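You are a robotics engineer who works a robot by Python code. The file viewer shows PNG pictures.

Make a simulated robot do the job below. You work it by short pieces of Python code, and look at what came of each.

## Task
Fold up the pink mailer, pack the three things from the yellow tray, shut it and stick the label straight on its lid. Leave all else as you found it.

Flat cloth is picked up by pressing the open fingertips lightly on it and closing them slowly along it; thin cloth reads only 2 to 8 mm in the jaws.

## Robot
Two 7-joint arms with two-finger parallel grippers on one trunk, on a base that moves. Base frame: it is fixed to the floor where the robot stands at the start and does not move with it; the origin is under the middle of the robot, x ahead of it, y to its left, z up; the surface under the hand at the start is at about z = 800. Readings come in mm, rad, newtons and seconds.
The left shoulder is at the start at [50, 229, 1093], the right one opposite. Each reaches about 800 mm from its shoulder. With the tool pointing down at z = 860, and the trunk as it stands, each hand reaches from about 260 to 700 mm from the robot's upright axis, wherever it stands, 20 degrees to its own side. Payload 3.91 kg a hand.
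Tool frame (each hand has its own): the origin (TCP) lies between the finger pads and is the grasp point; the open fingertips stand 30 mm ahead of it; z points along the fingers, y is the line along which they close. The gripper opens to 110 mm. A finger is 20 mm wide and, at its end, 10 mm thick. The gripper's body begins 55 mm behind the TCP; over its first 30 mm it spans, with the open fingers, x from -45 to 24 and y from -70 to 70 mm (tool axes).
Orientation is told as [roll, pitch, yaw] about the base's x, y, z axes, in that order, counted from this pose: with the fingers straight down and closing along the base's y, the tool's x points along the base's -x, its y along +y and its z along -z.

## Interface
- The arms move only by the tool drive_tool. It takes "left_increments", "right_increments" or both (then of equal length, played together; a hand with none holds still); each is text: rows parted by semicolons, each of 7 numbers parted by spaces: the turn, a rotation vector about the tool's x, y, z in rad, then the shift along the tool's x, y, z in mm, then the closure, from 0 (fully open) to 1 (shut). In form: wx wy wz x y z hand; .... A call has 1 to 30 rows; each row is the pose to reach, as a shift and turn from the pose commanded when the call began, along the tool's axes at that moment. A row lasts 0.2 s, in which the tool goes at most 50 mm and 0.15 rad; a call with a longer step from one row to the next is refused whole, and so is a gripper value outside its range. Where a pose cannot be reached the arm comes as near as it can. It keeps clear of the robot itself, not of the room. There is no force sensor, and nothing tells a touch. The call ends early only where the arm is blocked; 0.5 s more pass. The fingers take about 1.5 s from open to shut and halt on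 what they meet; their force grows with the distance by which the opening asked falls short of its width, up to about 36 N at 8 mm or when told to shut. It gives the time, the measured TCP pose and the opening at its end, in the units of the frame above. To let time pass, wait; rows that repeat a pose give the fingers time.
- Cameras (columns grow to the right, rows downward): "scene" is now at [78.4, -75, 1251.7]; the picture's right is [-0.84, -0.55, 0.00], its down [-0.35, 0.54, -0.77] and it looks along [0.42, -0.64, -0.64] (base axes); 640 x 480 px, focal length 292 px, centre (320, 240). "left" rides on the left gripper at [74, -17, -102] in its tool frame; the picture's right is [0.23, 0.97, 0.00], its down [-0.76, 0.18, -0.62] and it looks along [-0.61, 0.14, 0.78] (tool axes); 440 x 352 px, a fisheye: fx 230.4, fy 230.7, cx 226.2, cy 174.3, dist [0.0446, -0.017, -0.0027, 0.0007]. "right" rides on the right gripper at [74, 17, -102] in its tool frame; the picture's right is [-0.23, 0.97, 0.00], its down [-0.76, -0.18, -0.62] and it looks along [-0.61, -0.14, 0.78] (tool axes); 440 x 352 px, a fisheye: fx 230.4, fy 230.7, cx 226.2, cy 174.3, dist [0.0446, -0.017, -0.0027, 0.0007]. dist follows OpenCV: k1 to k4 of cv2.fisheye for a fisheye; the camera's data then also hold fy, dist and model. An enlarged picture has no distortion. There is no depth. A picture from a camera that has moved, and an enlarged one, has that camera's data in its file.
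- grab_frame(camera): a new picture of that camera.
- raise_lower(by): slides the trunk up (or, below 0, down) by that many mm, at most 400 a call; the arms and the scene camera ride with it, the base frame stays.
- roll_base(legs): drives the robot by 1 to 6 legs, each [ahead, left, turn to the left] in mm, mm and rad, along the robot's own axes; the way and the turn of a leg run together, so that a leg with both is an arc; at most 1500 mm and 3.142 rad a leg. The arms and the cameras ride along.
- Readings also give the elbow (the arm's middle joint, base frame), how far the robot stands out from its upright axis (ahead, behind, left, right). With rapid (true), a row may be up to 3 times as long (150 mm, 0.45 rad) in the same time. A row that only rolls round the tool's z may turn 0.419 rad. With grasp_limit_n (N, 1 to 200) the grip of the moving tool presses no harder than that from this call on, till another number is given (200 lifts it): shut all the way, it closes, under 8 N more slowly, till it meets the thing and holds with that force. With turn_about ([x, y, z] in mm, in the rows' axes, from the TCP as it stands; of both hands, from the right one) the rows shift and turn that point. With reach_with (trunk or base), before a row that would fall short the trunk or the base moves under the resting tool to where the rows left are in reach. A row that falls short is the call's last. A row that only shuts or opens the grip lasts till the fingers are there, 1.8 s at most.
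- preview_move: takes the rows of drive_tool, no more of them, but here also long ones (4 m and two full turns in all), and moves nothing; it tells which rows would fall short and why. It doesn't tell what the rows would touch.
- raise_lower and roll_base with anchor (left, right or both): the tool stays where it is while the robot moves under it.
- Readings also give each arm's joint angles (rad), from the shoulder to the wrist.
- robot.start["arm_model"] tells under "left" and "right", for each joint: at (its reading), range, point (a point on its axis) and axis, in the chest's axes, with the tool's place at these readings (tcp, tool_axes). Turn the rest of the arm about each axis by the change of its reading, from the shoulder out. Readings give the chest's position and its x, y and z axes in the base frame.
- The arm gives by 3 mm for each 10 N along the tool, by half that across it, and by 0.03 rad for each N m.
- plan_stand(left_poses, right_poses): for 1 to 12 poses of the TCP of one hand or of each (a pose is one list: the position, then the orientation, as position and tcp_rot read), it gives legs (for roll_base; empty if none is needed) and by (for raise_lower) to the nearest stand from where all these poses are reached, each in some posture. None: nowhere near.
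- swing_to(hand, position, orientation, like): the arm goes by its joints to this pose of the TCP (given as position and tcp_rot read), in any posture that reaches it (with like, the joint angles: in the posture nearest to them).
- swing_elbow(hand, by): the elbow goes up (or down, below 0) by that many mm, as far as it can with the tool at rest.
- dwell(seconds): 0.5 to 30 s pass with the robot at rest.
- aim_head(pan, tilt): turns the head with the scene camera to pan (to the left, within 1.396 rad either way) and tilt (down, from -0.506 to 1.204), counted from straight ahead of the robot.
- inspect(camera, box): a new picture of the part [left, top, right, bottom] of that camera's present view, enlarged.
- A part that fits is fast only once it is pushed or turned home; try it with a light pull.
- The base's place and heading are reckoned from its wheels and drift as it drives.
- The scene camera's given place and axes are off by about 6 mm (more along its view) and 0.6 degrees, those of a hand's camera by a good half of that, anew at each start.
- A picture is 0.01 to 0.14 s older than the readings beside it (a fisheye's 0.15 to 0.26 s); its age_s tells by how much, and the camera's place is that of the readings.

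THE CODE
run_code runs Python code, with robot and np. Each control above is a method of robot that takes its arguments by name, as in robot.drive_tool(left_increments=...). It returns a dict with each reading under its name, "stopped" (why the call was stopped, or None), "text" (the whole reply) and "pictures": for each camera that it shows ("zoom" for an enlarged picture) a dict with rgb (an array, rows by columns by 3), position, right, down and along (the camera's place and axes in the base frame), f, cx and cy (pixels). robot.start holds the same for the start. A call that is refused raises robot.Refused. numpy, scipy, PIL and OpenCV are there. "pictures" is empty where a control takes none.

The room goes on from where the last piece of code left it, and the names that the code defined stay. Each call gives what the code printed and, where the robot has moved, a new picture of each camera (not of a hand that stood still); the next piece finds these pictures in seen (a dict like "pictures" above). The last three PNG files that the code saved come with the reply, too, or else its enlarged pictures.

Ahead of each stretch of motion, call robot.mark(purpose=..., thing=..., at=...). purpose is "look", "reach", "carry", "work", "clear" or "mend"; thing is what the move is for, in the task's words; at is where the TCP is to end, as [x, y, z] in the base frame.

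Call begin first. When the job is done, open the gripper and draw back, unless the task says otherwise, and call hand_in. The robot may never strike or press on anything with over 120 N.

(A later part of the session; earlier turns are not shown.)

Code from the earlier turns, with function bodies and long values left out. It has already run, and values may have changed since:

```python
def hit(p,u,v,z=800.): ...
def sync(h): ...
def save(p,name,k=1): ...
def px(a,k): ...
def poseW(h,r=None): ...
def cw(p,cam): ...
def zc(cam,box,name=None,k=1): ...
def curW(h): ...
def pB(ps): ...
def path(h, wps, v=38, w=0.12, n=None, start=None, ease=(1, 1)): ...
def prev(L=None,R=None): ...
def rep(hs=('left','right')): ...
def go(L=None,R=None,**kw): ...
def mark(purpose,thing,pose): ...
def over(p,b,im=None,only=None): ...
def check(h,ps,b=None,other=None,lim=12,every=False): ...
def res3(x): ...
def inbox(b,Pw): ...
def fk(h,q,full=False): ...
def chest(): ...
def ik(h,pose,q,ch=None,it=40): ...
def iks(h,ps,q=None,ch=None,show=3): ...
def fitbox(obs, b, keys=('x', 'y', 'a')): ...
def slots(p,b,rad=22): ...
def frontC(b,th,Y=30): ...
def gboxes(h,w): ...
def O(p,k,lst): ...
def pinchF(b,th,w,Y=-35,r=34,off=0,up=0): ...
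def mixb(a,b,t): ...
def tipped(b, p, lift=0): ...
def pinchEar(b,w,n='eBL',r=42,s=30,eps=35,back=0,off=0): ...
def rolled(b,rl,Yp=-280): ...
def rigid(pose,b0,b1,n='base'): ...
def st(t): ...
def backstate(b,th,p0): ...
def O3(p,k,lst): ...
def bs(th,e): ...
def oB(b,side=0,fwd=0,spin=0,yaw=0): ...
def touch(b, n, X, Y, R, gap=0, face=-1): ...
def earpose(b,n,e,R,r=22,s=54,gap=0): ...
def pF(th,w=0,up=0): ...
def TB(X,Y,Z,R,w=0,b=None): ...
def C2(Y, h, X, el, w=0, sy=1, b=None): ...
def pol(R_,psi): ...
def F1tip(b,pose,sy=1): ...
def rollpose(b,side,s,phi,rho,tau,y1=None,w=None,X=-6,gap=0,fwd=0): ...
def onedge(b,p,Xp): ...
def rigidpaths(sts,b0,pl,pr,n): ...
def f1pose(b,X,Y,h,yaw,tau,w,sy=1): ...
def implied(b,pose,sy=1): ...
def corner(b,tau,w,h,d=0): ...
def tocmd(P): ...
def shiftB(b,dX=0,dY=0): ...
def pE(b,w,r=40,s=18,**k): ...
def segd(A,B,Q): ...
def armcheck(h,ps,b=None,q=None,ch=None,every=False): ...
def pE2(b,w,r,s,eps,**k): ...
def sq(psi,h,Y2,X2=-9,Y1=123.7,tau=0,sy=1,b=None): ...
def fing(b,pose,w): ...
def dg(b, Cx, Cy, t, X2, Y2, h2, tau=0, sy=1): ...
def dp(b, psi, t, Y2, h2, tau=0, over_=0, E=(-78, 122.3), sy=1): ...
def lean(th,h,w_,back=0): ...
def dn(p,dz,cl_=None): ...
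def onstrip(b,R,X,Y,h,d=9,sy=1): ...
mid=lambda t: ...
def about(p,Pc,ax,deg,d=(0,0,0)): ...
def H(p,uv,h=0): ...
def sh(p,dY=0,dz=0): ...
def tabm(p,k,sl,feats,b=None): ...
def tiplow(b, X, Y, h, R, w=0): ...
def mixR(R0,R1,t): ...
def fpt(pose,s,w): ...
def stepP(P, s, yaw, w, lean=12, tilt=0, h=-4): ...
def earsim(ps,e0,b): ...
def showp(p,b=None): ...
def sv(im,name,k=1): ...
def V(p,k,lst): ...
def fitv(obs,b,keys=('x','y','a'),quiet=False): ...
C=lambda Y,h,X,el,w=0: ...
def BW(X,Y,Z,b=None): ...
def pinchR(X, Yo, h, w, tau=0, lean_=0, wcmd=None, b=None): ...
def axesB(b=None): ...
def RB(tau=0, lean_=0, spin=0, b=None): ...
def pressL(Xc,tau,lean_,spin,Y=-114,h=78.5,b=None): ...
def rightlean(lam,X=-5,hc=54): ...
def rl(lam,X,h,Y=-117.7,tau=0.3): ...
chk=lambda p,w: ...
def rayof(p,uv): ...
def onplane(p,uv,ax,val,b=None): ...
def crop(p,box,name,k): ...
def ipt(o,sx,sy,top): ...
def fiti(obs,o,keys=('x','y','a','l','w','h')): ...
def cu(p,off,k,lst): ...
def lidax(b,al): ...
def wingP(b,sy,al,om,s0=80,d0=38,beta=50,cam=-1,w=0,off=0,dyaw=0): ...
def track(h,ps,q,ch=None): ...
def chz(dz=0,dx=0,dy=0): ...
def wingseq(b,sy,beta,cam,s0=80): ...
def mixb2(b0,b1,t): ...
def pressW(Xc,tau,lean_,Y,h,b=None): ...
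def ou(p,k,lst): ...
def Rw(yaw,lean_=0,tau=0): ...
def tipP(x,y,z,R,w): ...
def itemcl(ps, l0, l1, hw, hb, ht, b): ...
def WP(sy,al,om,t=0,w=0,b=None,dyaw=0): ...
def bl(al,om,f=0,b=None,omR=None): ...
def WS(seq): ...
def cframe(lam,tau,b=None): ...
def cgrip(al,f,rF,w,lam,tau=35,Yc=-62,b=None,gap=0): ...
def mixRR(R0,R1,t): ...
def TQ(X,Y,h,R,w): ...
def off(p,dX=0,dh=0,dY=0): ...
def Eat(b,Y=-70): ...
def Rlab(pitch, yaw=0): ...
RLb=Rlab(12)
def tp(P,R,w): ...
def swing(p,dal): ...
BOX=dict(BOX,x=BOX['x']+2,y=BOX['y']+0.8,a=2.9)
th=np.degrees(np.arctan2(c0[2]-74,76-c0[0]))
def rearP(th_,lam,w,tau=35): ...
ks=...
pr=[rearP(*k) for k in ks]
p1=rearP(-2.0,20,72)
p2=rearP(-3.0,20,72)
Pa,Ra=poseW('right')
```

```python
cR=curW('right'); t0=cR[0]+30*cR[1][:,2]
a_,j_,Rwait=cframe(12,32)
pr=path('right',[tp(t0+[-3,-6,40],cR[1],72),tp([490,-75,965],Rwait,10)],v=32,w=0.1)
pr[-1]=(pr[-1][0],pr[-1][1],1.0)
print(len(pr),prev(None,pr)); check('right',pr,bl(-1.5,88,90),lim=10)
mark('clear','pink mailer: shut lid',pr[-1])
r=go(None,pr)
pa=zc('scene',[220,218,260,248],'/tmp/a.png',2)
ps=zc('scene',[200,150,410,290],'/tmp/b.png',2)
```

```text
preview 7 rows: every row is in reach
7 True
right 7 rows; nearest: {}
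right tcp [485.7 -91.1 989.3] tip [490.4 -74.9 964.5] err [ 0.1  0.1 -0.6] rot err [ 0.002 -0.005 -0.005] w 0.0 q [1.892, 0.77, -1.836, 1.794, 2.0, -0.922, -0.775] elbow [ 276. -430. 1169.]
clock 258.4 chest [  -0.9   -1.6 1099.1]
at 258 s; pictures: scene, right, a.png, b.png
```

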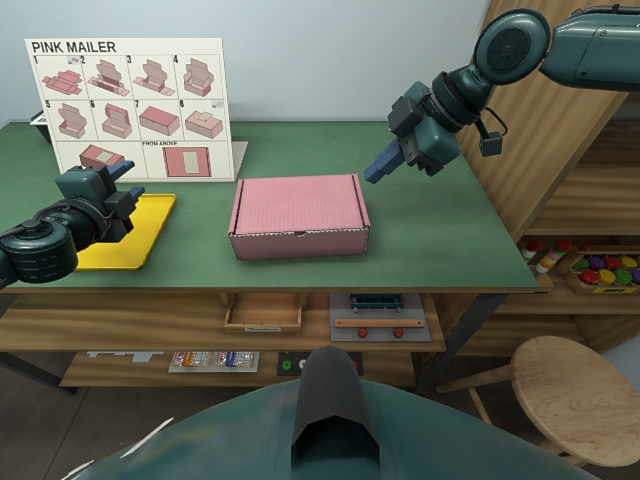

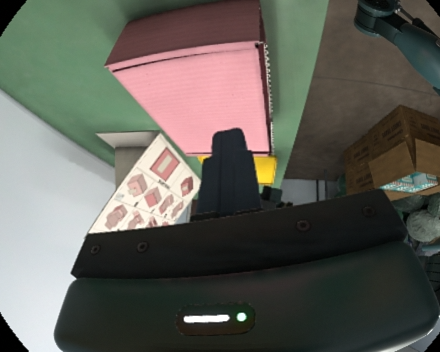

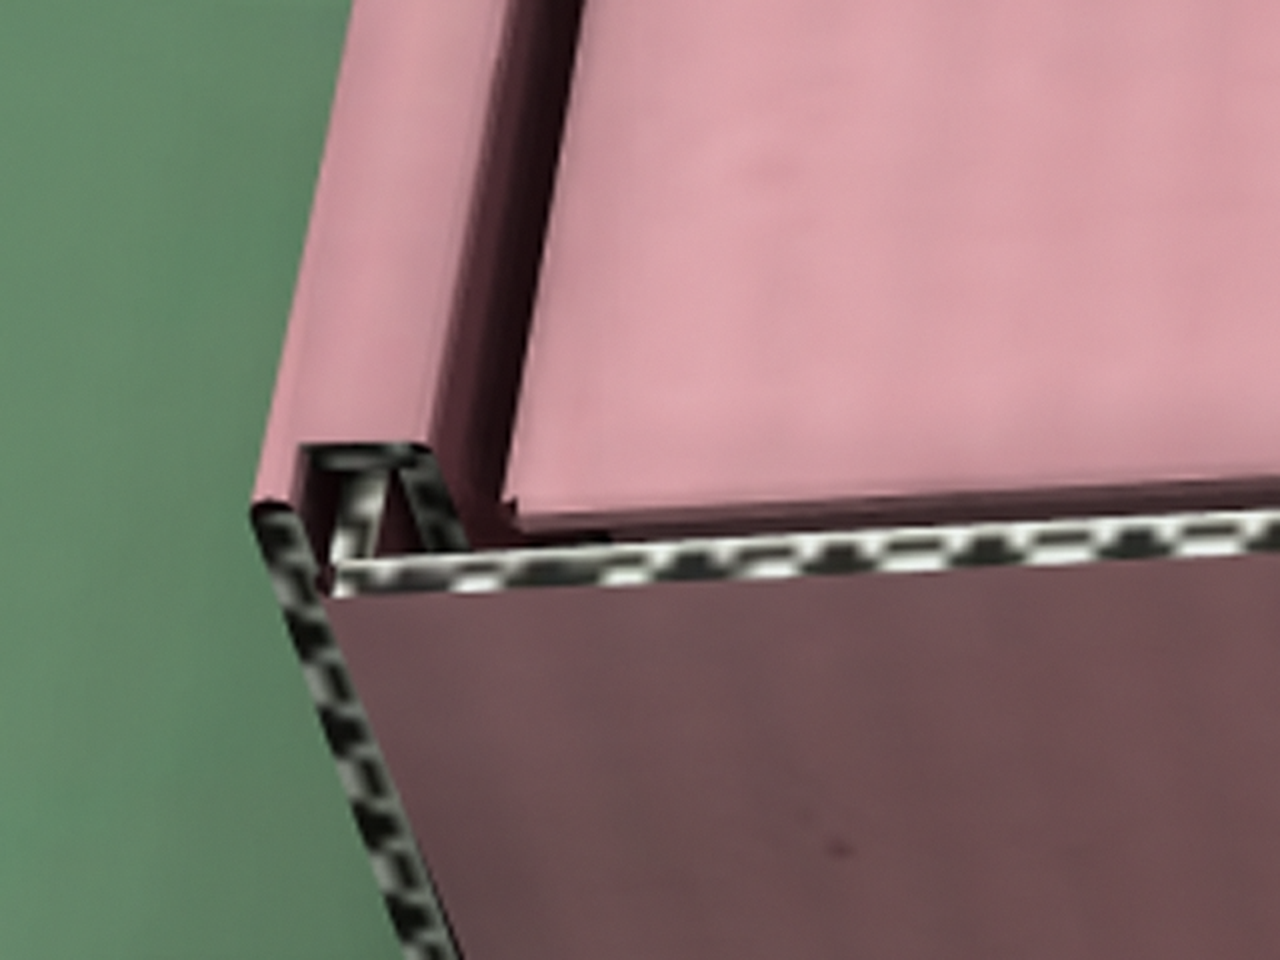

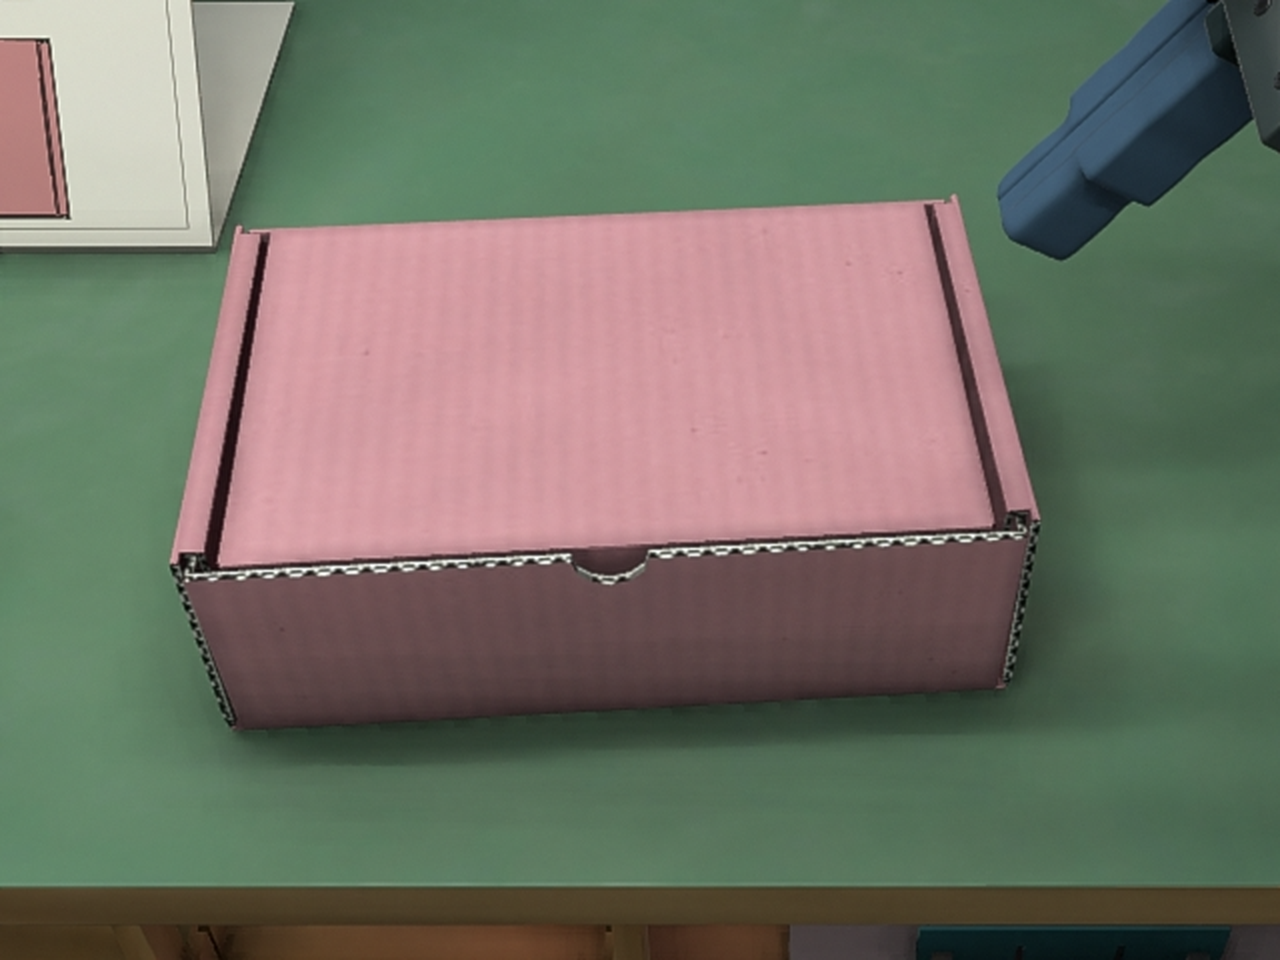

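```python
pa=zc('scene',[140,100,235,182],'/tmp/a.png',2)
pR=cw(robot.grab_frame(camera='right')['pictures']['right'],'right')
pb=zc('right',[260,0,439,230],'/tmp/b.png',2)
pS=cw(robot.grab_frame(camera='scene')['pictures']['scene'],'scene')
for uv in [(343,172),(345,150),(402,107),(300,178)]: print('floor',uv,np.round(hit(pR,*uv,0)))
for uv in [(70,385),(0,352),(62,385),(420,390)]: print('scene floor',uv,np.round(hit(pS,*uv,0)))
print(r['stands out'], r['robot x, y, heading'])
pc=zc('scene',[0,280,260,440],'/tmp/c.png',2)
```

```text
floor (343, 172) [-578. 2649.    0.]
floor (345, 150) [-374. 1967.    0.]
floor (402, 107) [-596. 1127.    0.]
floor (300, 178) [ -37. 2979.    0.]
scene floor (70, 385) [461. 994.   0.]
scene floor (0, 352) [ 593. 1367.    0.]
scene floor (62, 385) [ 461. 1025.    0.]
scene floor (420, 390) [ 437. -385.    0.]
[567.0, 295.0, 590.0, 498.0] [-59.2, -330.7, -0.398]
at 258 s; pictures: a.png, b.png, c.png
```

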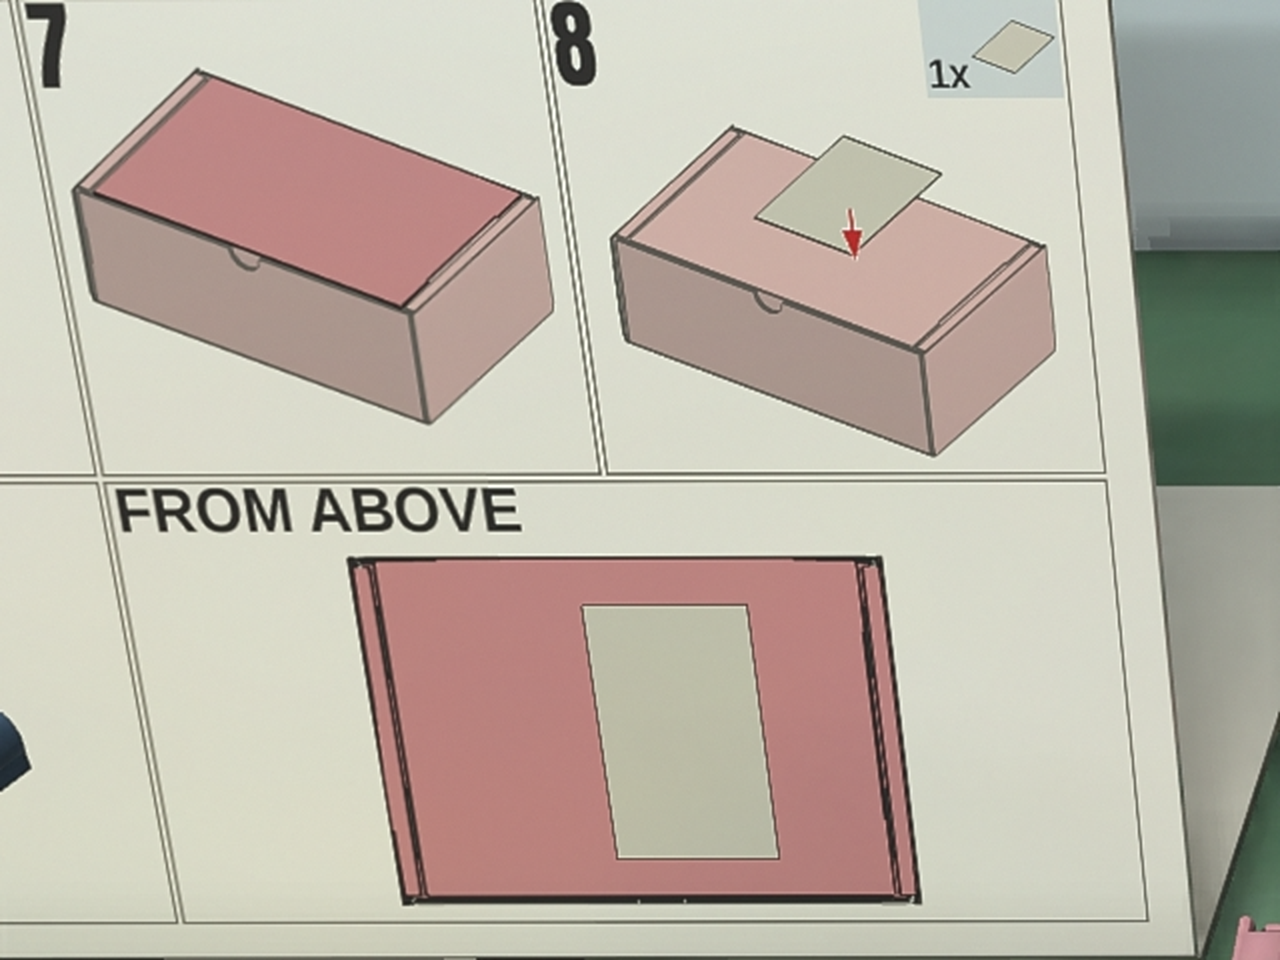

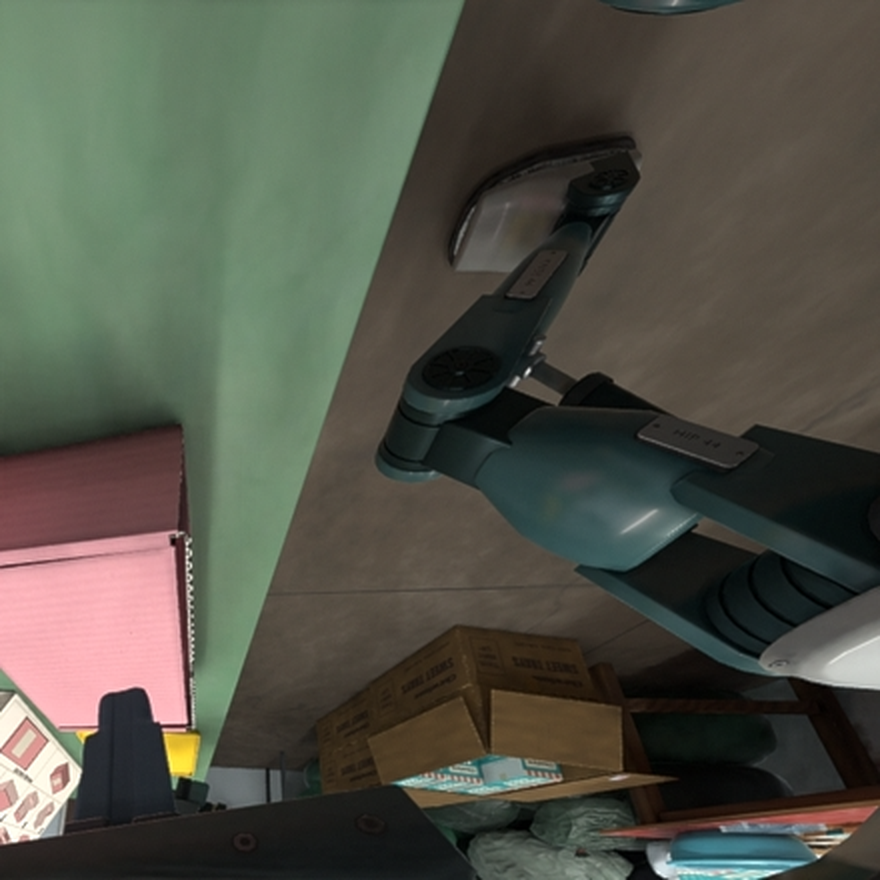

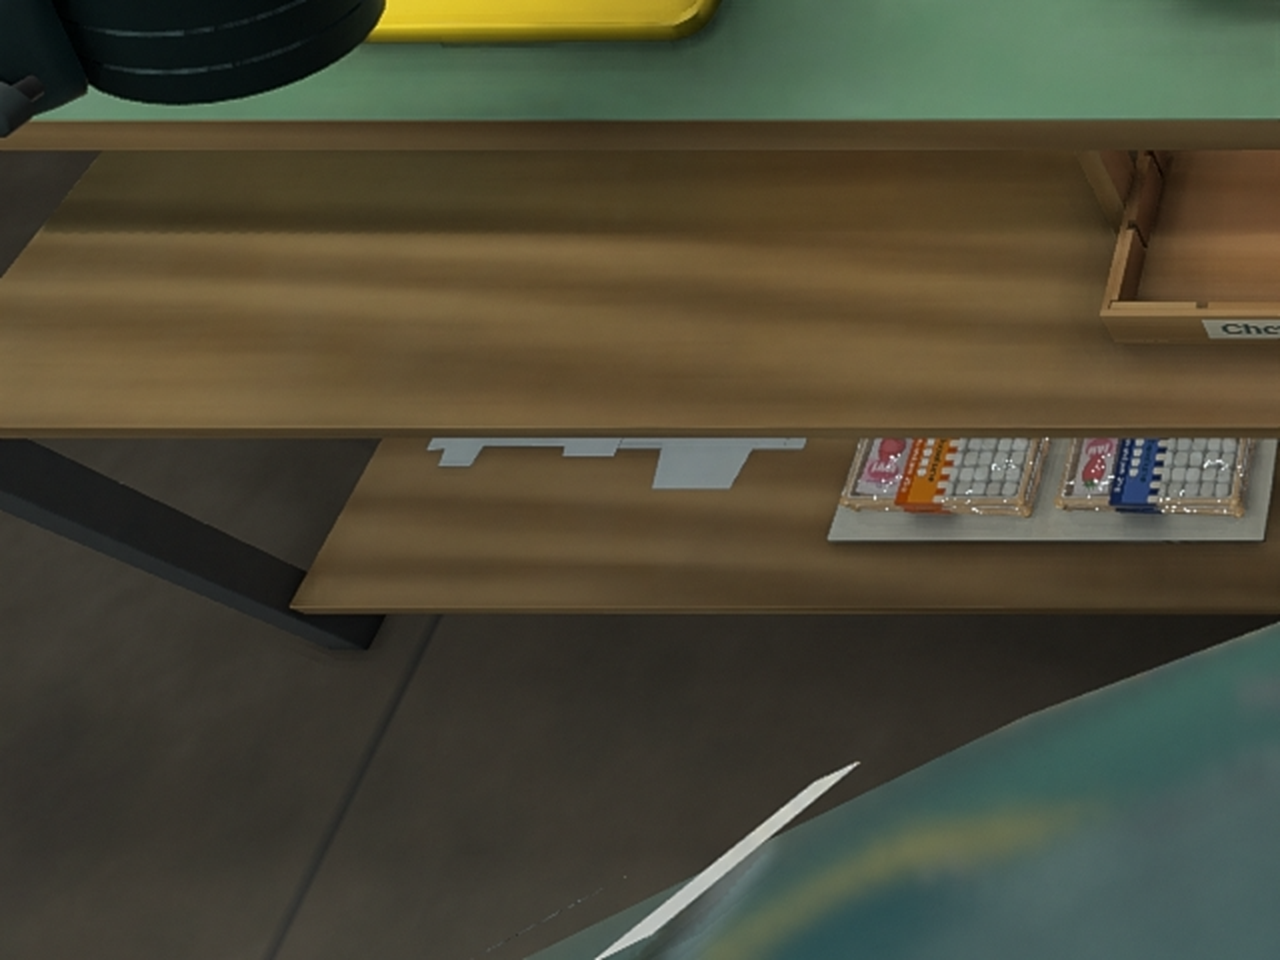

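```python
import cv2
Hh=cv2.getPerspectiveTransform(np.float32([(350,559),(881,557),(919,903),(404,903)]),np.float32([(78,122.3),(78,-122.3),(-78,-122.3),(-78,122.3)]))
LT=cv2.perspectiveTransform(np.float32([[(582,606),(747,605),(780,859),(618,859)]]),Hh)[0]; print(np.round(LT,1),LT.mean(0))
obS=V(ps,2,[((236,729),'sL',0),((174,567),'sL',1),((238,228),'sL',2),((1005,686),'sR',0),((1038,520),'sR',1),((955,197),'sR',2)])
BOX=fitv(obS,bl(-1.8,88,88),('x','y','a')); BOX0=dict(BOX)
mark('reach','label',tp([660,740,921],RLb,40))
r=robot.roll_base(legs=[[100,400,0]])
last=r; print(r['stopped'],r['robot x, y, heading'])
sync('left'); sync('right'); rep()
```

```text
[[ 56.9  18.1]
 [ 57.1 -58.2]
 [-57.6 -59.1]
 [-57.5  17.5]] [ -0.269 -20.426]
{'x': 540.1, 'y': 40.7, 'a': 3.8} resid mm [[-0.5, 1.1], [0.7, -0.5], [0.9, -0.5], [0.4, 0.8], [-0.6, -0.0], [-0.9, -0.8]]
None [187.3, 3.9, -0.394]
left tcp [627.3 745.5 927.5] tip [656.7 745.4 921.4] err [0. 0. 0.] rot err [0. 0. 0.] w 39.7 q [1.251, 1.346, -1.688, 2.079, -0.333, -0.763, 0.272] elbow [ 231.  931. 1069.]
right tcp [582.3 315.  989.8] tip [587.1 331.1 965. ] err [0. 0. 0.] rot err [0. 0. 0.] w 0.0 q [1.89, 0.77, -1.836, 1.794, 1.997, -0.92, -0.773] elbow [ 371.  -25. 1168.]
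clock 262.6 chest [  95.2  405.1 1098.6]
at 263 s; pictures: scene, right, left
```

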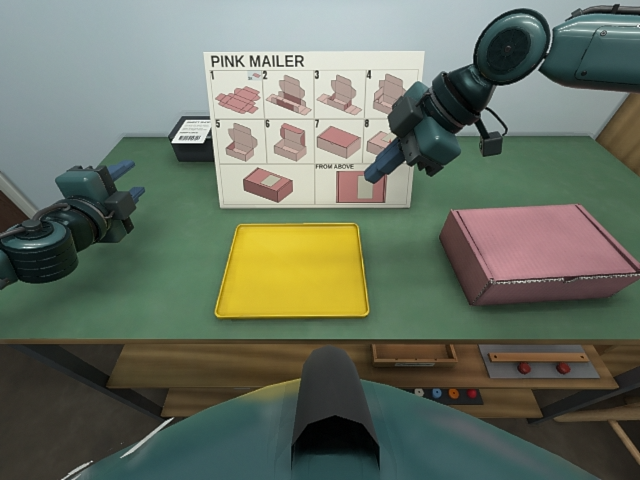

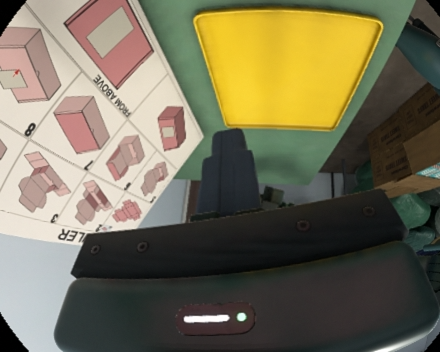

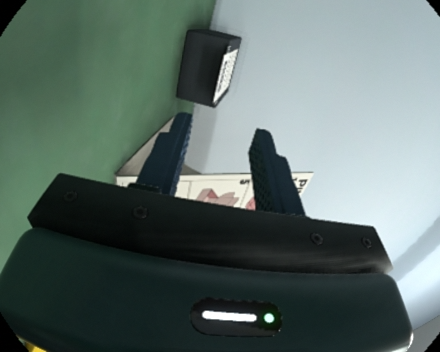

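```python
la=zc('scene',[160,108,225,168],'/tmp/a.png',2)
lb=zc('left',[165,20,255,112],'/tmp/b.png',2)
ps=zc('scene',[430,190,640,320]); sv(over(ps,BOX),'/tmp/c.png',2)
```

```text
at 263 s; pictures: a.png, b.png, c.png
```

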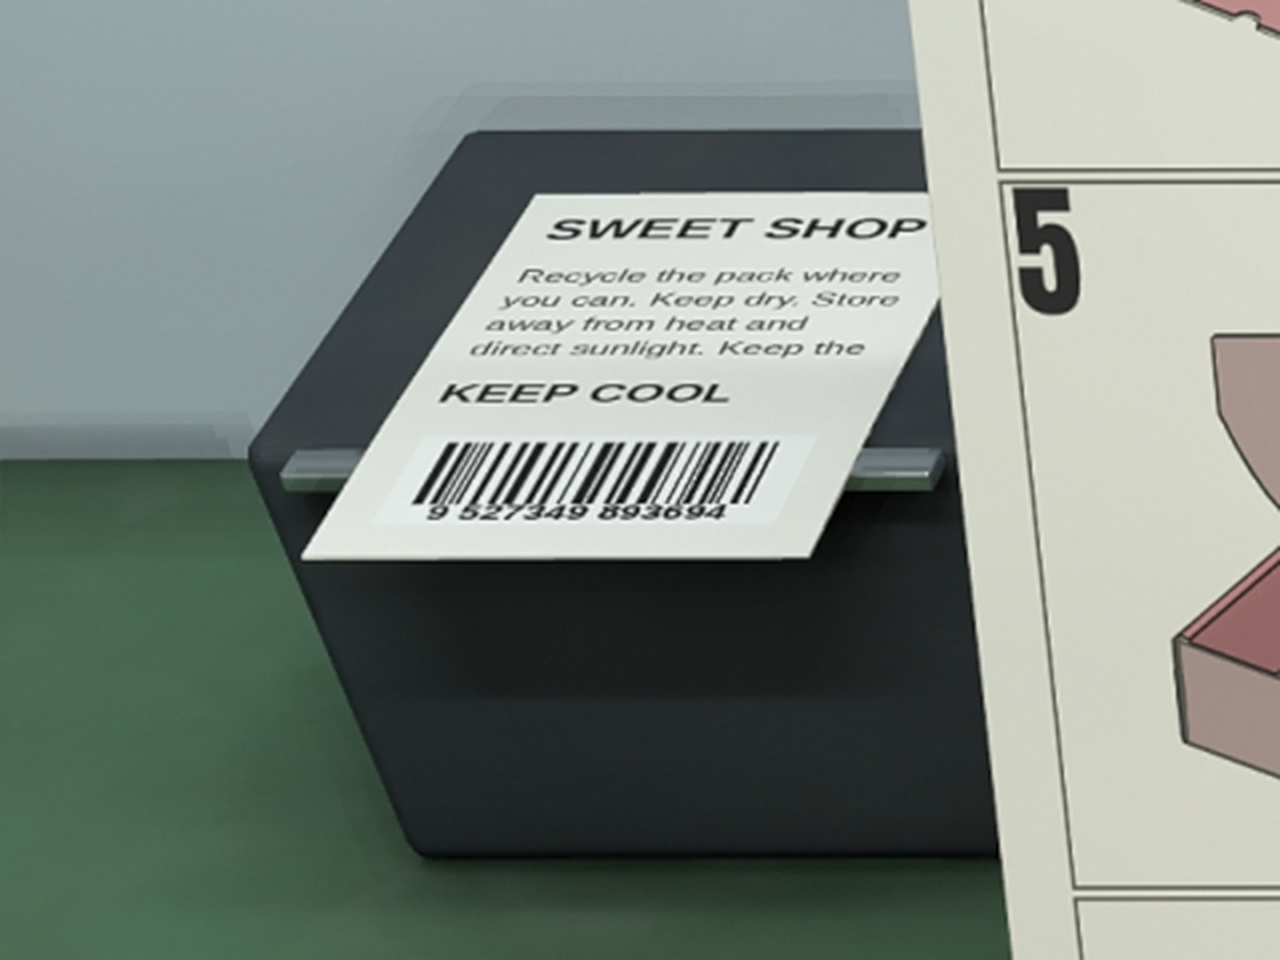

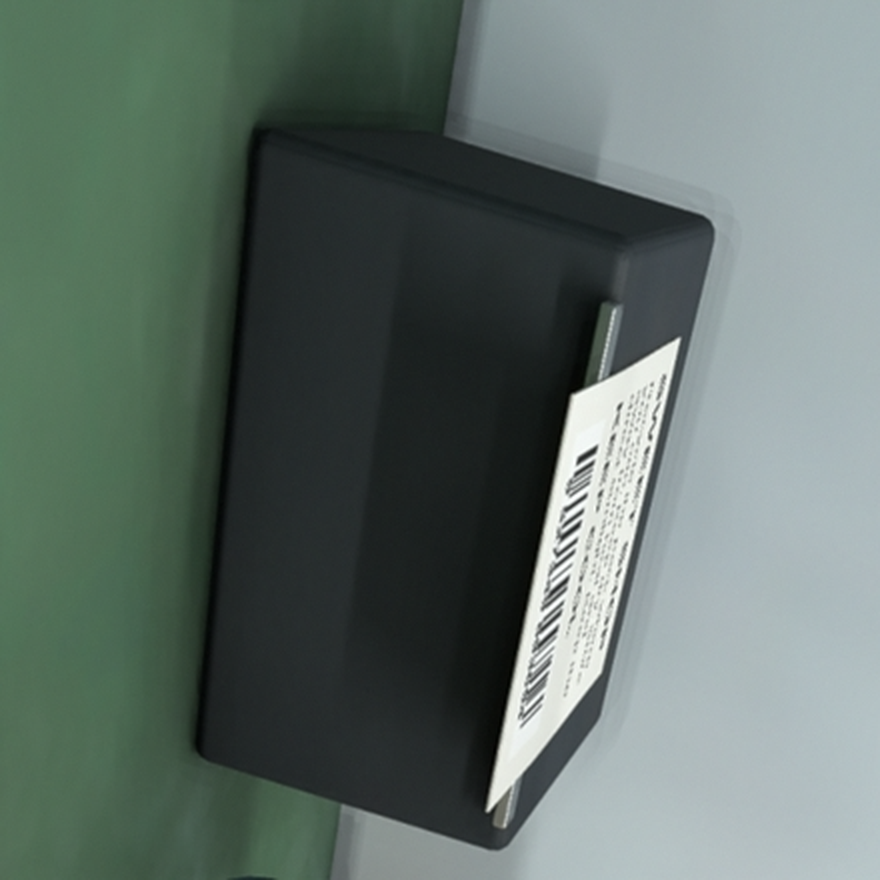

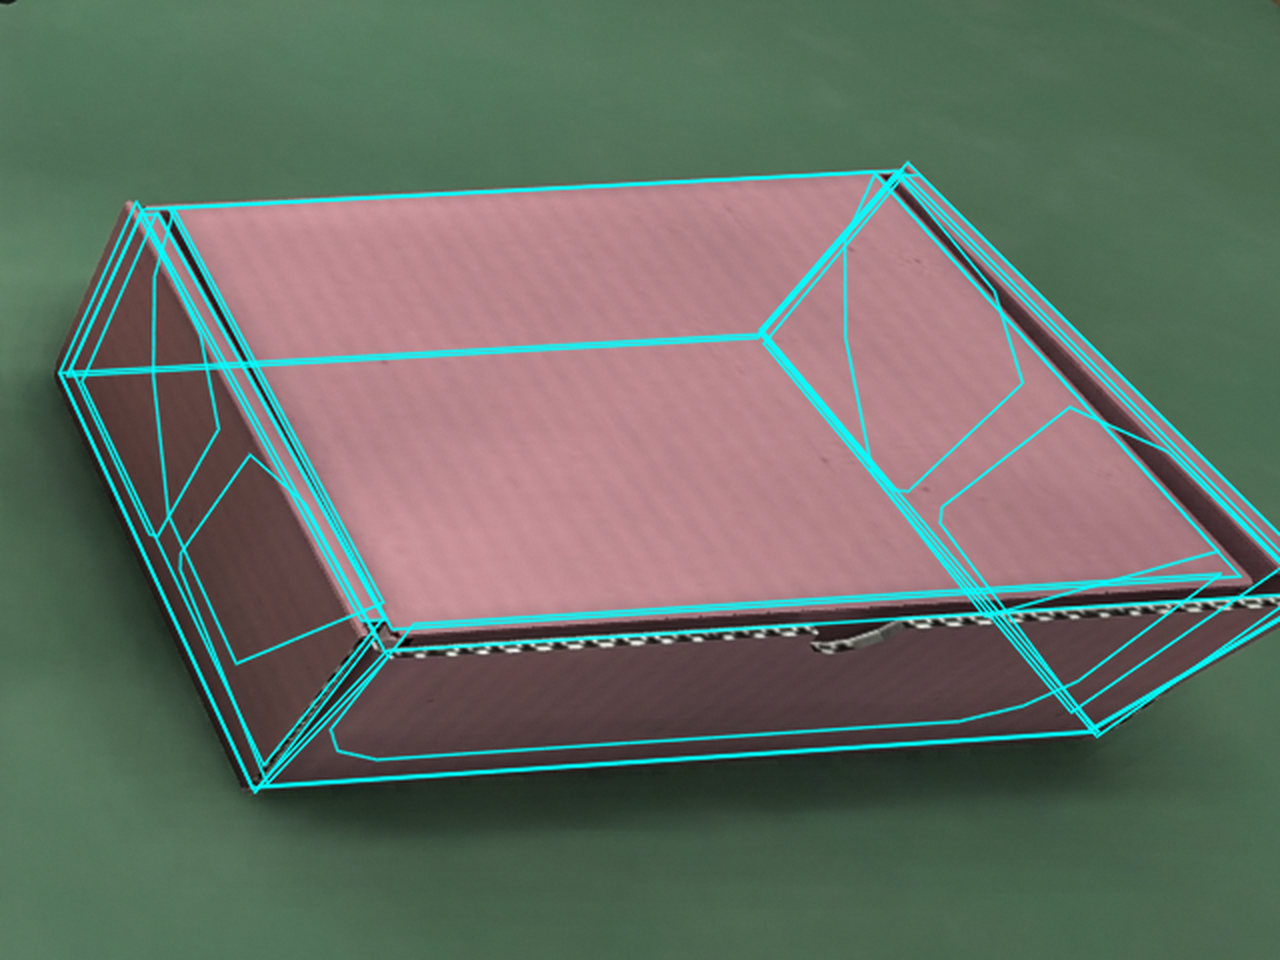

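```python
def tri2(lst):
    A=np.zeros((3,3)); bv=np.zeros(3); rs=[]
    for p_,uv,k in lst:
        o=np.array(p_['position'],float); u,v=px(uv,k)
        if 'dist' in p_: o,d=rayof(p_,(u,v))
        else:
            d=np.array(p_['along'])+np.array(p_['right'])*(u-p_['cx'])/p_['f']+np.array(p_['down'])*(v-p_['cy'])/p_['f']; d/=np.linalg.norm(d)
        M=np.eye(3)-np.outer(d,d); A+=M; bv+=M@o; rs.append((o,d))
    P=np.linalg.solve(A,bv); return P,[round(float(np.linalg.norm(np.cross(P-o,d))),1) for o,d in rs]
pts={}
for n,a_,b_ in [('NL',(301,557),(571,394)),('NR',(810,557),(486,811)),('FL',(536,195),(680,338)),('lipL',(282,473),(611,304)),('lipR',(935,472),(503,826)),('footL',(420,857),(255,133))]:
    pts[n],e_=tri2([(la,a_,2),(lb,b_,2)]); print(n,np.round(pts[n],1),e_)
print(np.linalg.norm(pts['NL']-pts['NR']),np.linalg.norm(pts['NL']-pts['FL']))
print('board left foot',np.round(hit(cw(robot.grab_frame(camera='scene')['pictures']['scene'],'scene'),220,208,800)))
```

```text
NL [852.  762.9 876.3] [0.6, 0.6]
NR [852.1 687.1 876. ] [0.8, 0.8]
FL [964.7 761.8 877.4] [0.9, 0.9]
lipL [877.6 774.6 875.6] [0.5, 0.5]
lipR [877.8 674.9 875.6] [0.9, 0.9]
footL [885.9 782.9 803. ] [1.0, 1.0]
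75.82080664826002 112.66440478599836
board left foot [704. 633. 800.]
at 263 s; pictures: none, as the robot has not moved
```

```python
RL2=Rlab(2,-0.2)
w1=tp([790,727,882],Rlab(4,-0.2),36); w2=tp([838,725,876],RL2,32)
pl=path('left',[w1,w2],v=36,w=0.1)
print(len(pl),prev(pl+[tp([871,725,875.5],RL2,30)],None))
check('left',pl+[tp([871,725,875.5],RL2,30)],None,lim=30); armcheck('left',pl+[tp([871,725,875.5],RL2,30)],None)
mark('reach','label',tp([870,725,875.5],RL2,30))
r=go(pl,None)
lb2=zc('left',[150,10,310,170],'/tmp/b.png',2)
```

```text
preview 8 rows: every row is in reach
7 True
left 8 rows; nearest: {}
left arm nearest {'board': (53, 7)}
left tcp [809.5 725.3 876.9] tip [839.4 725.2 875.9] err [ 1.4  0.2 -0.1] rot err [-0.003 -0.001  0.001] w 32.0 q [1.134, 0.757, -1.552, 1.187, -0.791, -0.565, 0.693] elbow [361. 831. 996.]
clock 264.7 chest [  95.6  405.3 1098.9]
at 265 s; pictures: scene, left, b.png
```

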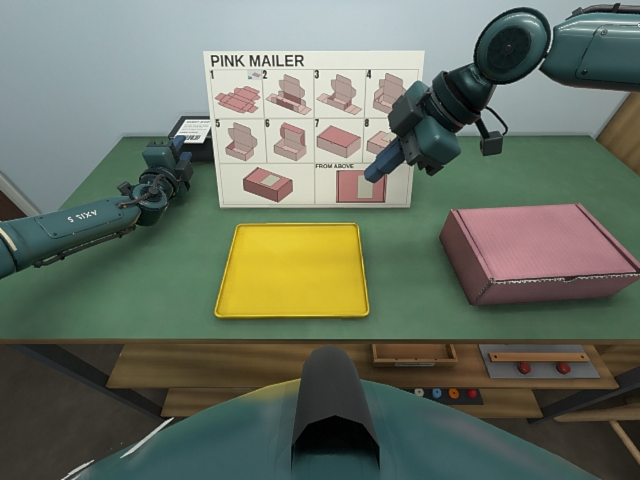

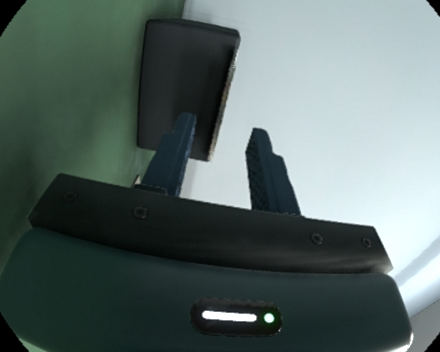

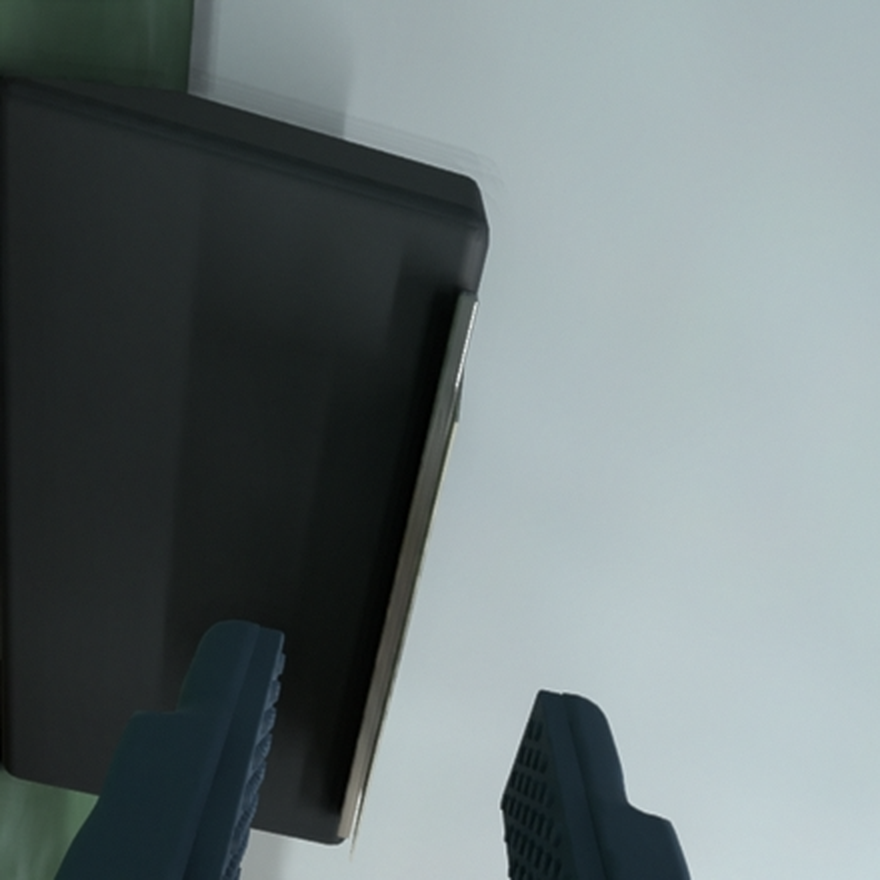

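```python
def rayp(p_,uv,k):
    u,v=px(uv,k); o=np.array(p_['position'],float)
    d=np.array(p_['along'])+np.array(p_['right'])*(u-p_['cx'])/p_['f']+np.array(p_['down'])*(v-p_['cy'])/p_['f']; return o,d/np.linalg.norm(d)
lb3=zc('left',[205,45,255,95],'/tmp/a.png',2)
for uv in [(458,420),(352,860),(470,293),(340,838)]:
    o,d=rayp(lb2,uv,2); print(uv,np.round(o+d*(852-o[0])/d[0],1),np.round(o+d*(877.7-o[0])/d[0],1))
print(np.round(lb2['position'],1))
```

```text
(458, 420) [852.  764.7 875.6] [877.7 759.1 877. ]
(352, 860) [852.  689.6 875.8] [877.7 670.8 877.2]
(470, 293) [852.  779.3 873.3] [877.7 776.2 874.3]
(340, 838) [852.  693.7 872.8] [877.7 675.6 873.7]
[705.2 796.9 867.6]
at 265 s; pictures: a.png
```

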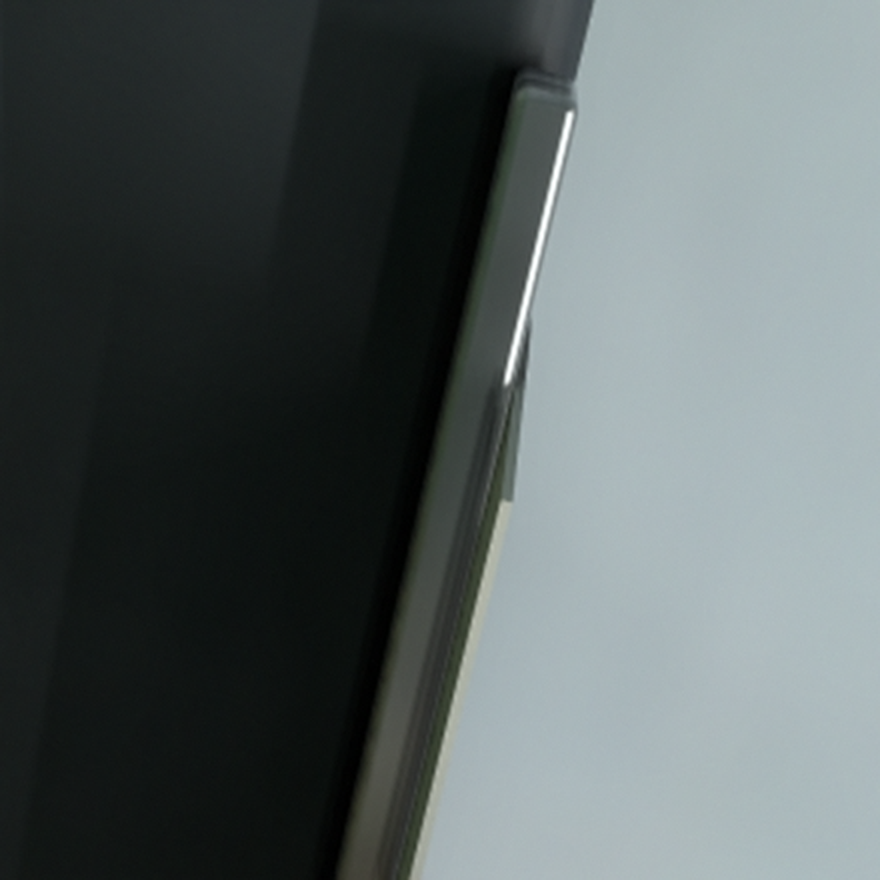

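```python
RL1=Rlab(0.5,-0.2)
g=tp([869.5,725.6,876.4],RL1,22)
pl=path('left',[g],n=3,ease=(1,1))+[(g[0],g[1],1.0)]
r=go(pl,None,grasp_limit_n=200)
la=zc('scene',[140,108,225,178],'/tmp/a.png',2)
lb2=zc('left',[150,10,310,190],'/tmp/b.png',2)
```

```text
left tcp [839.8 724.9 875.8] tip [869.8 724.8 875.3] err [ 0.3 -0.8 -0.9] rot err [-0.003  0.007 -0.002] w 0.1 q [1.15, 0.644, -1.548, 0.976, -0.922, -0.499, 0.838] elbow [383. 806. 994.]
clock 266.4 chest [  95.6  405.3 1098.9]
at 266 s; pictures: scene, left, a.png, b.png
```

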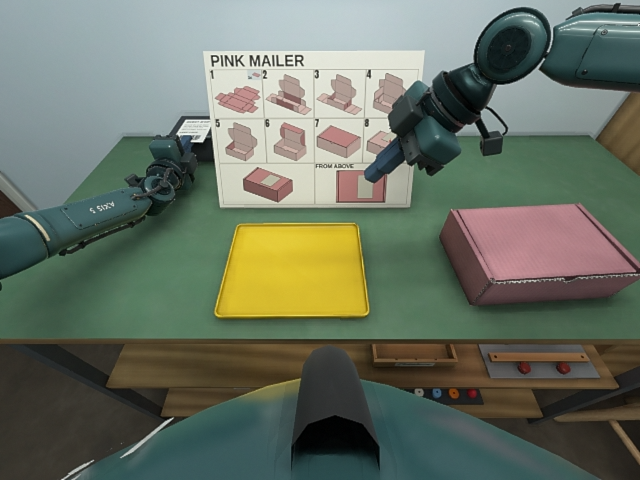

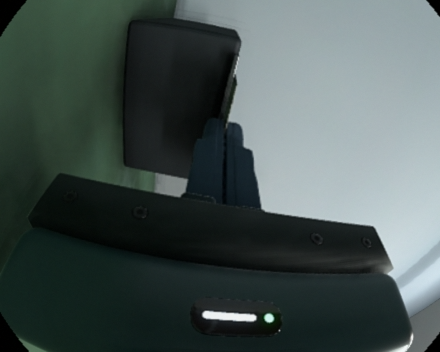

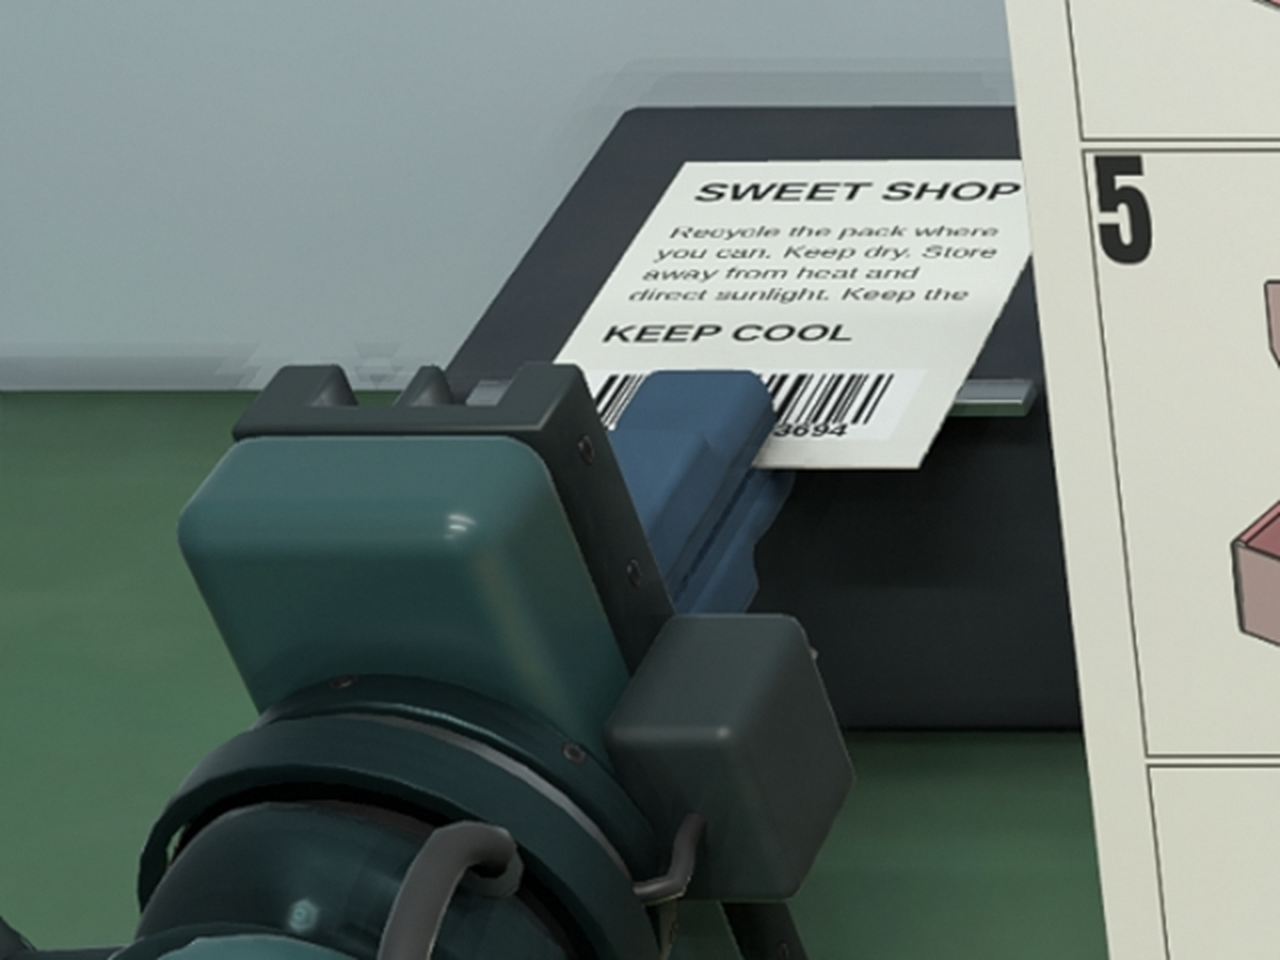

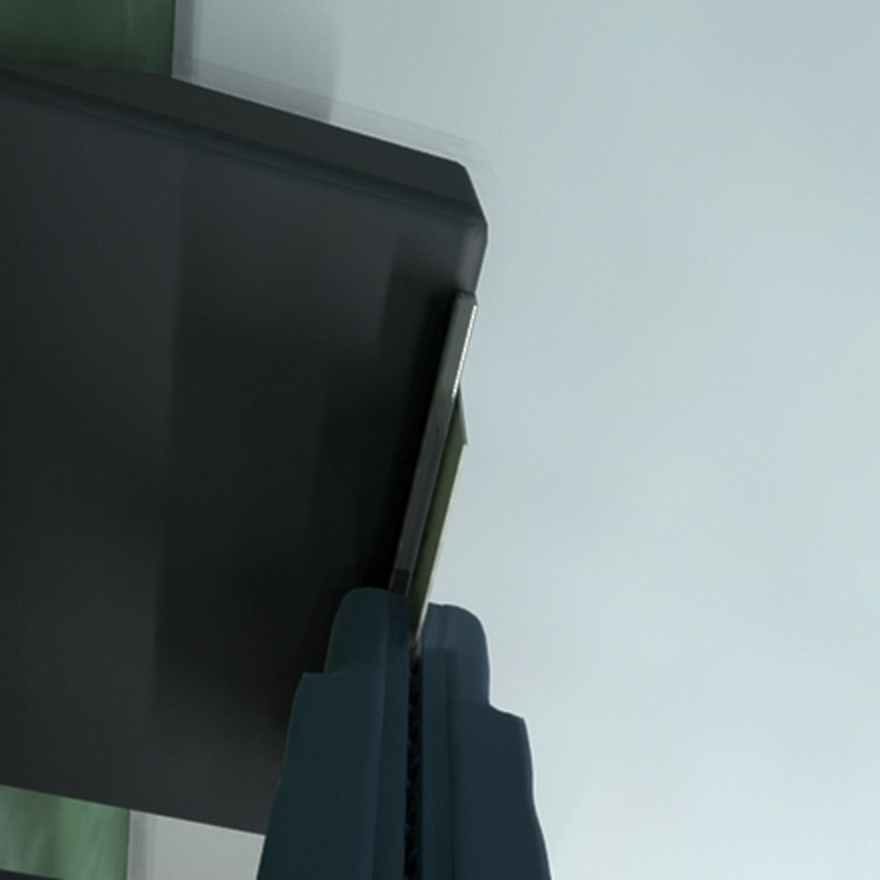

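```python
print(curW('left'),curW('right'))
print(poseW('left'),poseW('right'))
print(last.keys())
```

```text
(array([839.501, 725.705, 876.662]), array([[ 0.003,  0.009,  1.   ],
       [ 1.   , -0.   , -0.003],
       [ 0.   ,  1.   , -0.009]]), 1.0) (array([582.323, 315.016, 989.8  ]), array([[ 0.152, -0.975,  0.159],
       [-0.842, -0.043,  0.538],
       [-0.518, -0.216, -0.828]]), 1.0)
(array([839.77 , 724.937, 875.8  ]), array([[ 0.005,  0.016,  1.   ],
       [ 1.   ,  0.003, -0.005],
       [-0.003,  1.   , -0.016]])) (array([582.546, 315.002, 989.6  ]), array([[ 0.152, -0.975,  0.159],
       [-0.842, -0.043,  0.538],
       [-0.518, -0.216, -0.828]]))
dict_keys(['stopped', 'text', 'clock', 'left_position', 'left_tcp_rot', 'left_gripper_width', 'left_joint angles', 'left_elbow', 'right_position', 'right_tcp_rot', 'right_gripper_width', 'right_joint angles', 'right_elbow', "left joints allow a turn about the tool's z of", 'trunk travel left (down, up)', 'robot x, y, heading', 'stands out', 'chest position', 'chest axes', 'head pan, tilt', 'pictures'])
at 266 s; pictures: none, as the robot has not moved
```

```python
r=robot.grab_frame(camera='scene'); ps=r['pictures']['scene']; save(ps,'s.png',2)
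r2=robot.grab_frame(camera='left'); pl=r2['pictures']['left']; save(pl,'l.png',2)
print(r['text'])
print(last['left_gripper_width'], last['robot x, y, heading'])
```

```text
taken
0.1 [187.4, 4.0, -0.394]
at 266 s; pictures: s.png, l.png
```

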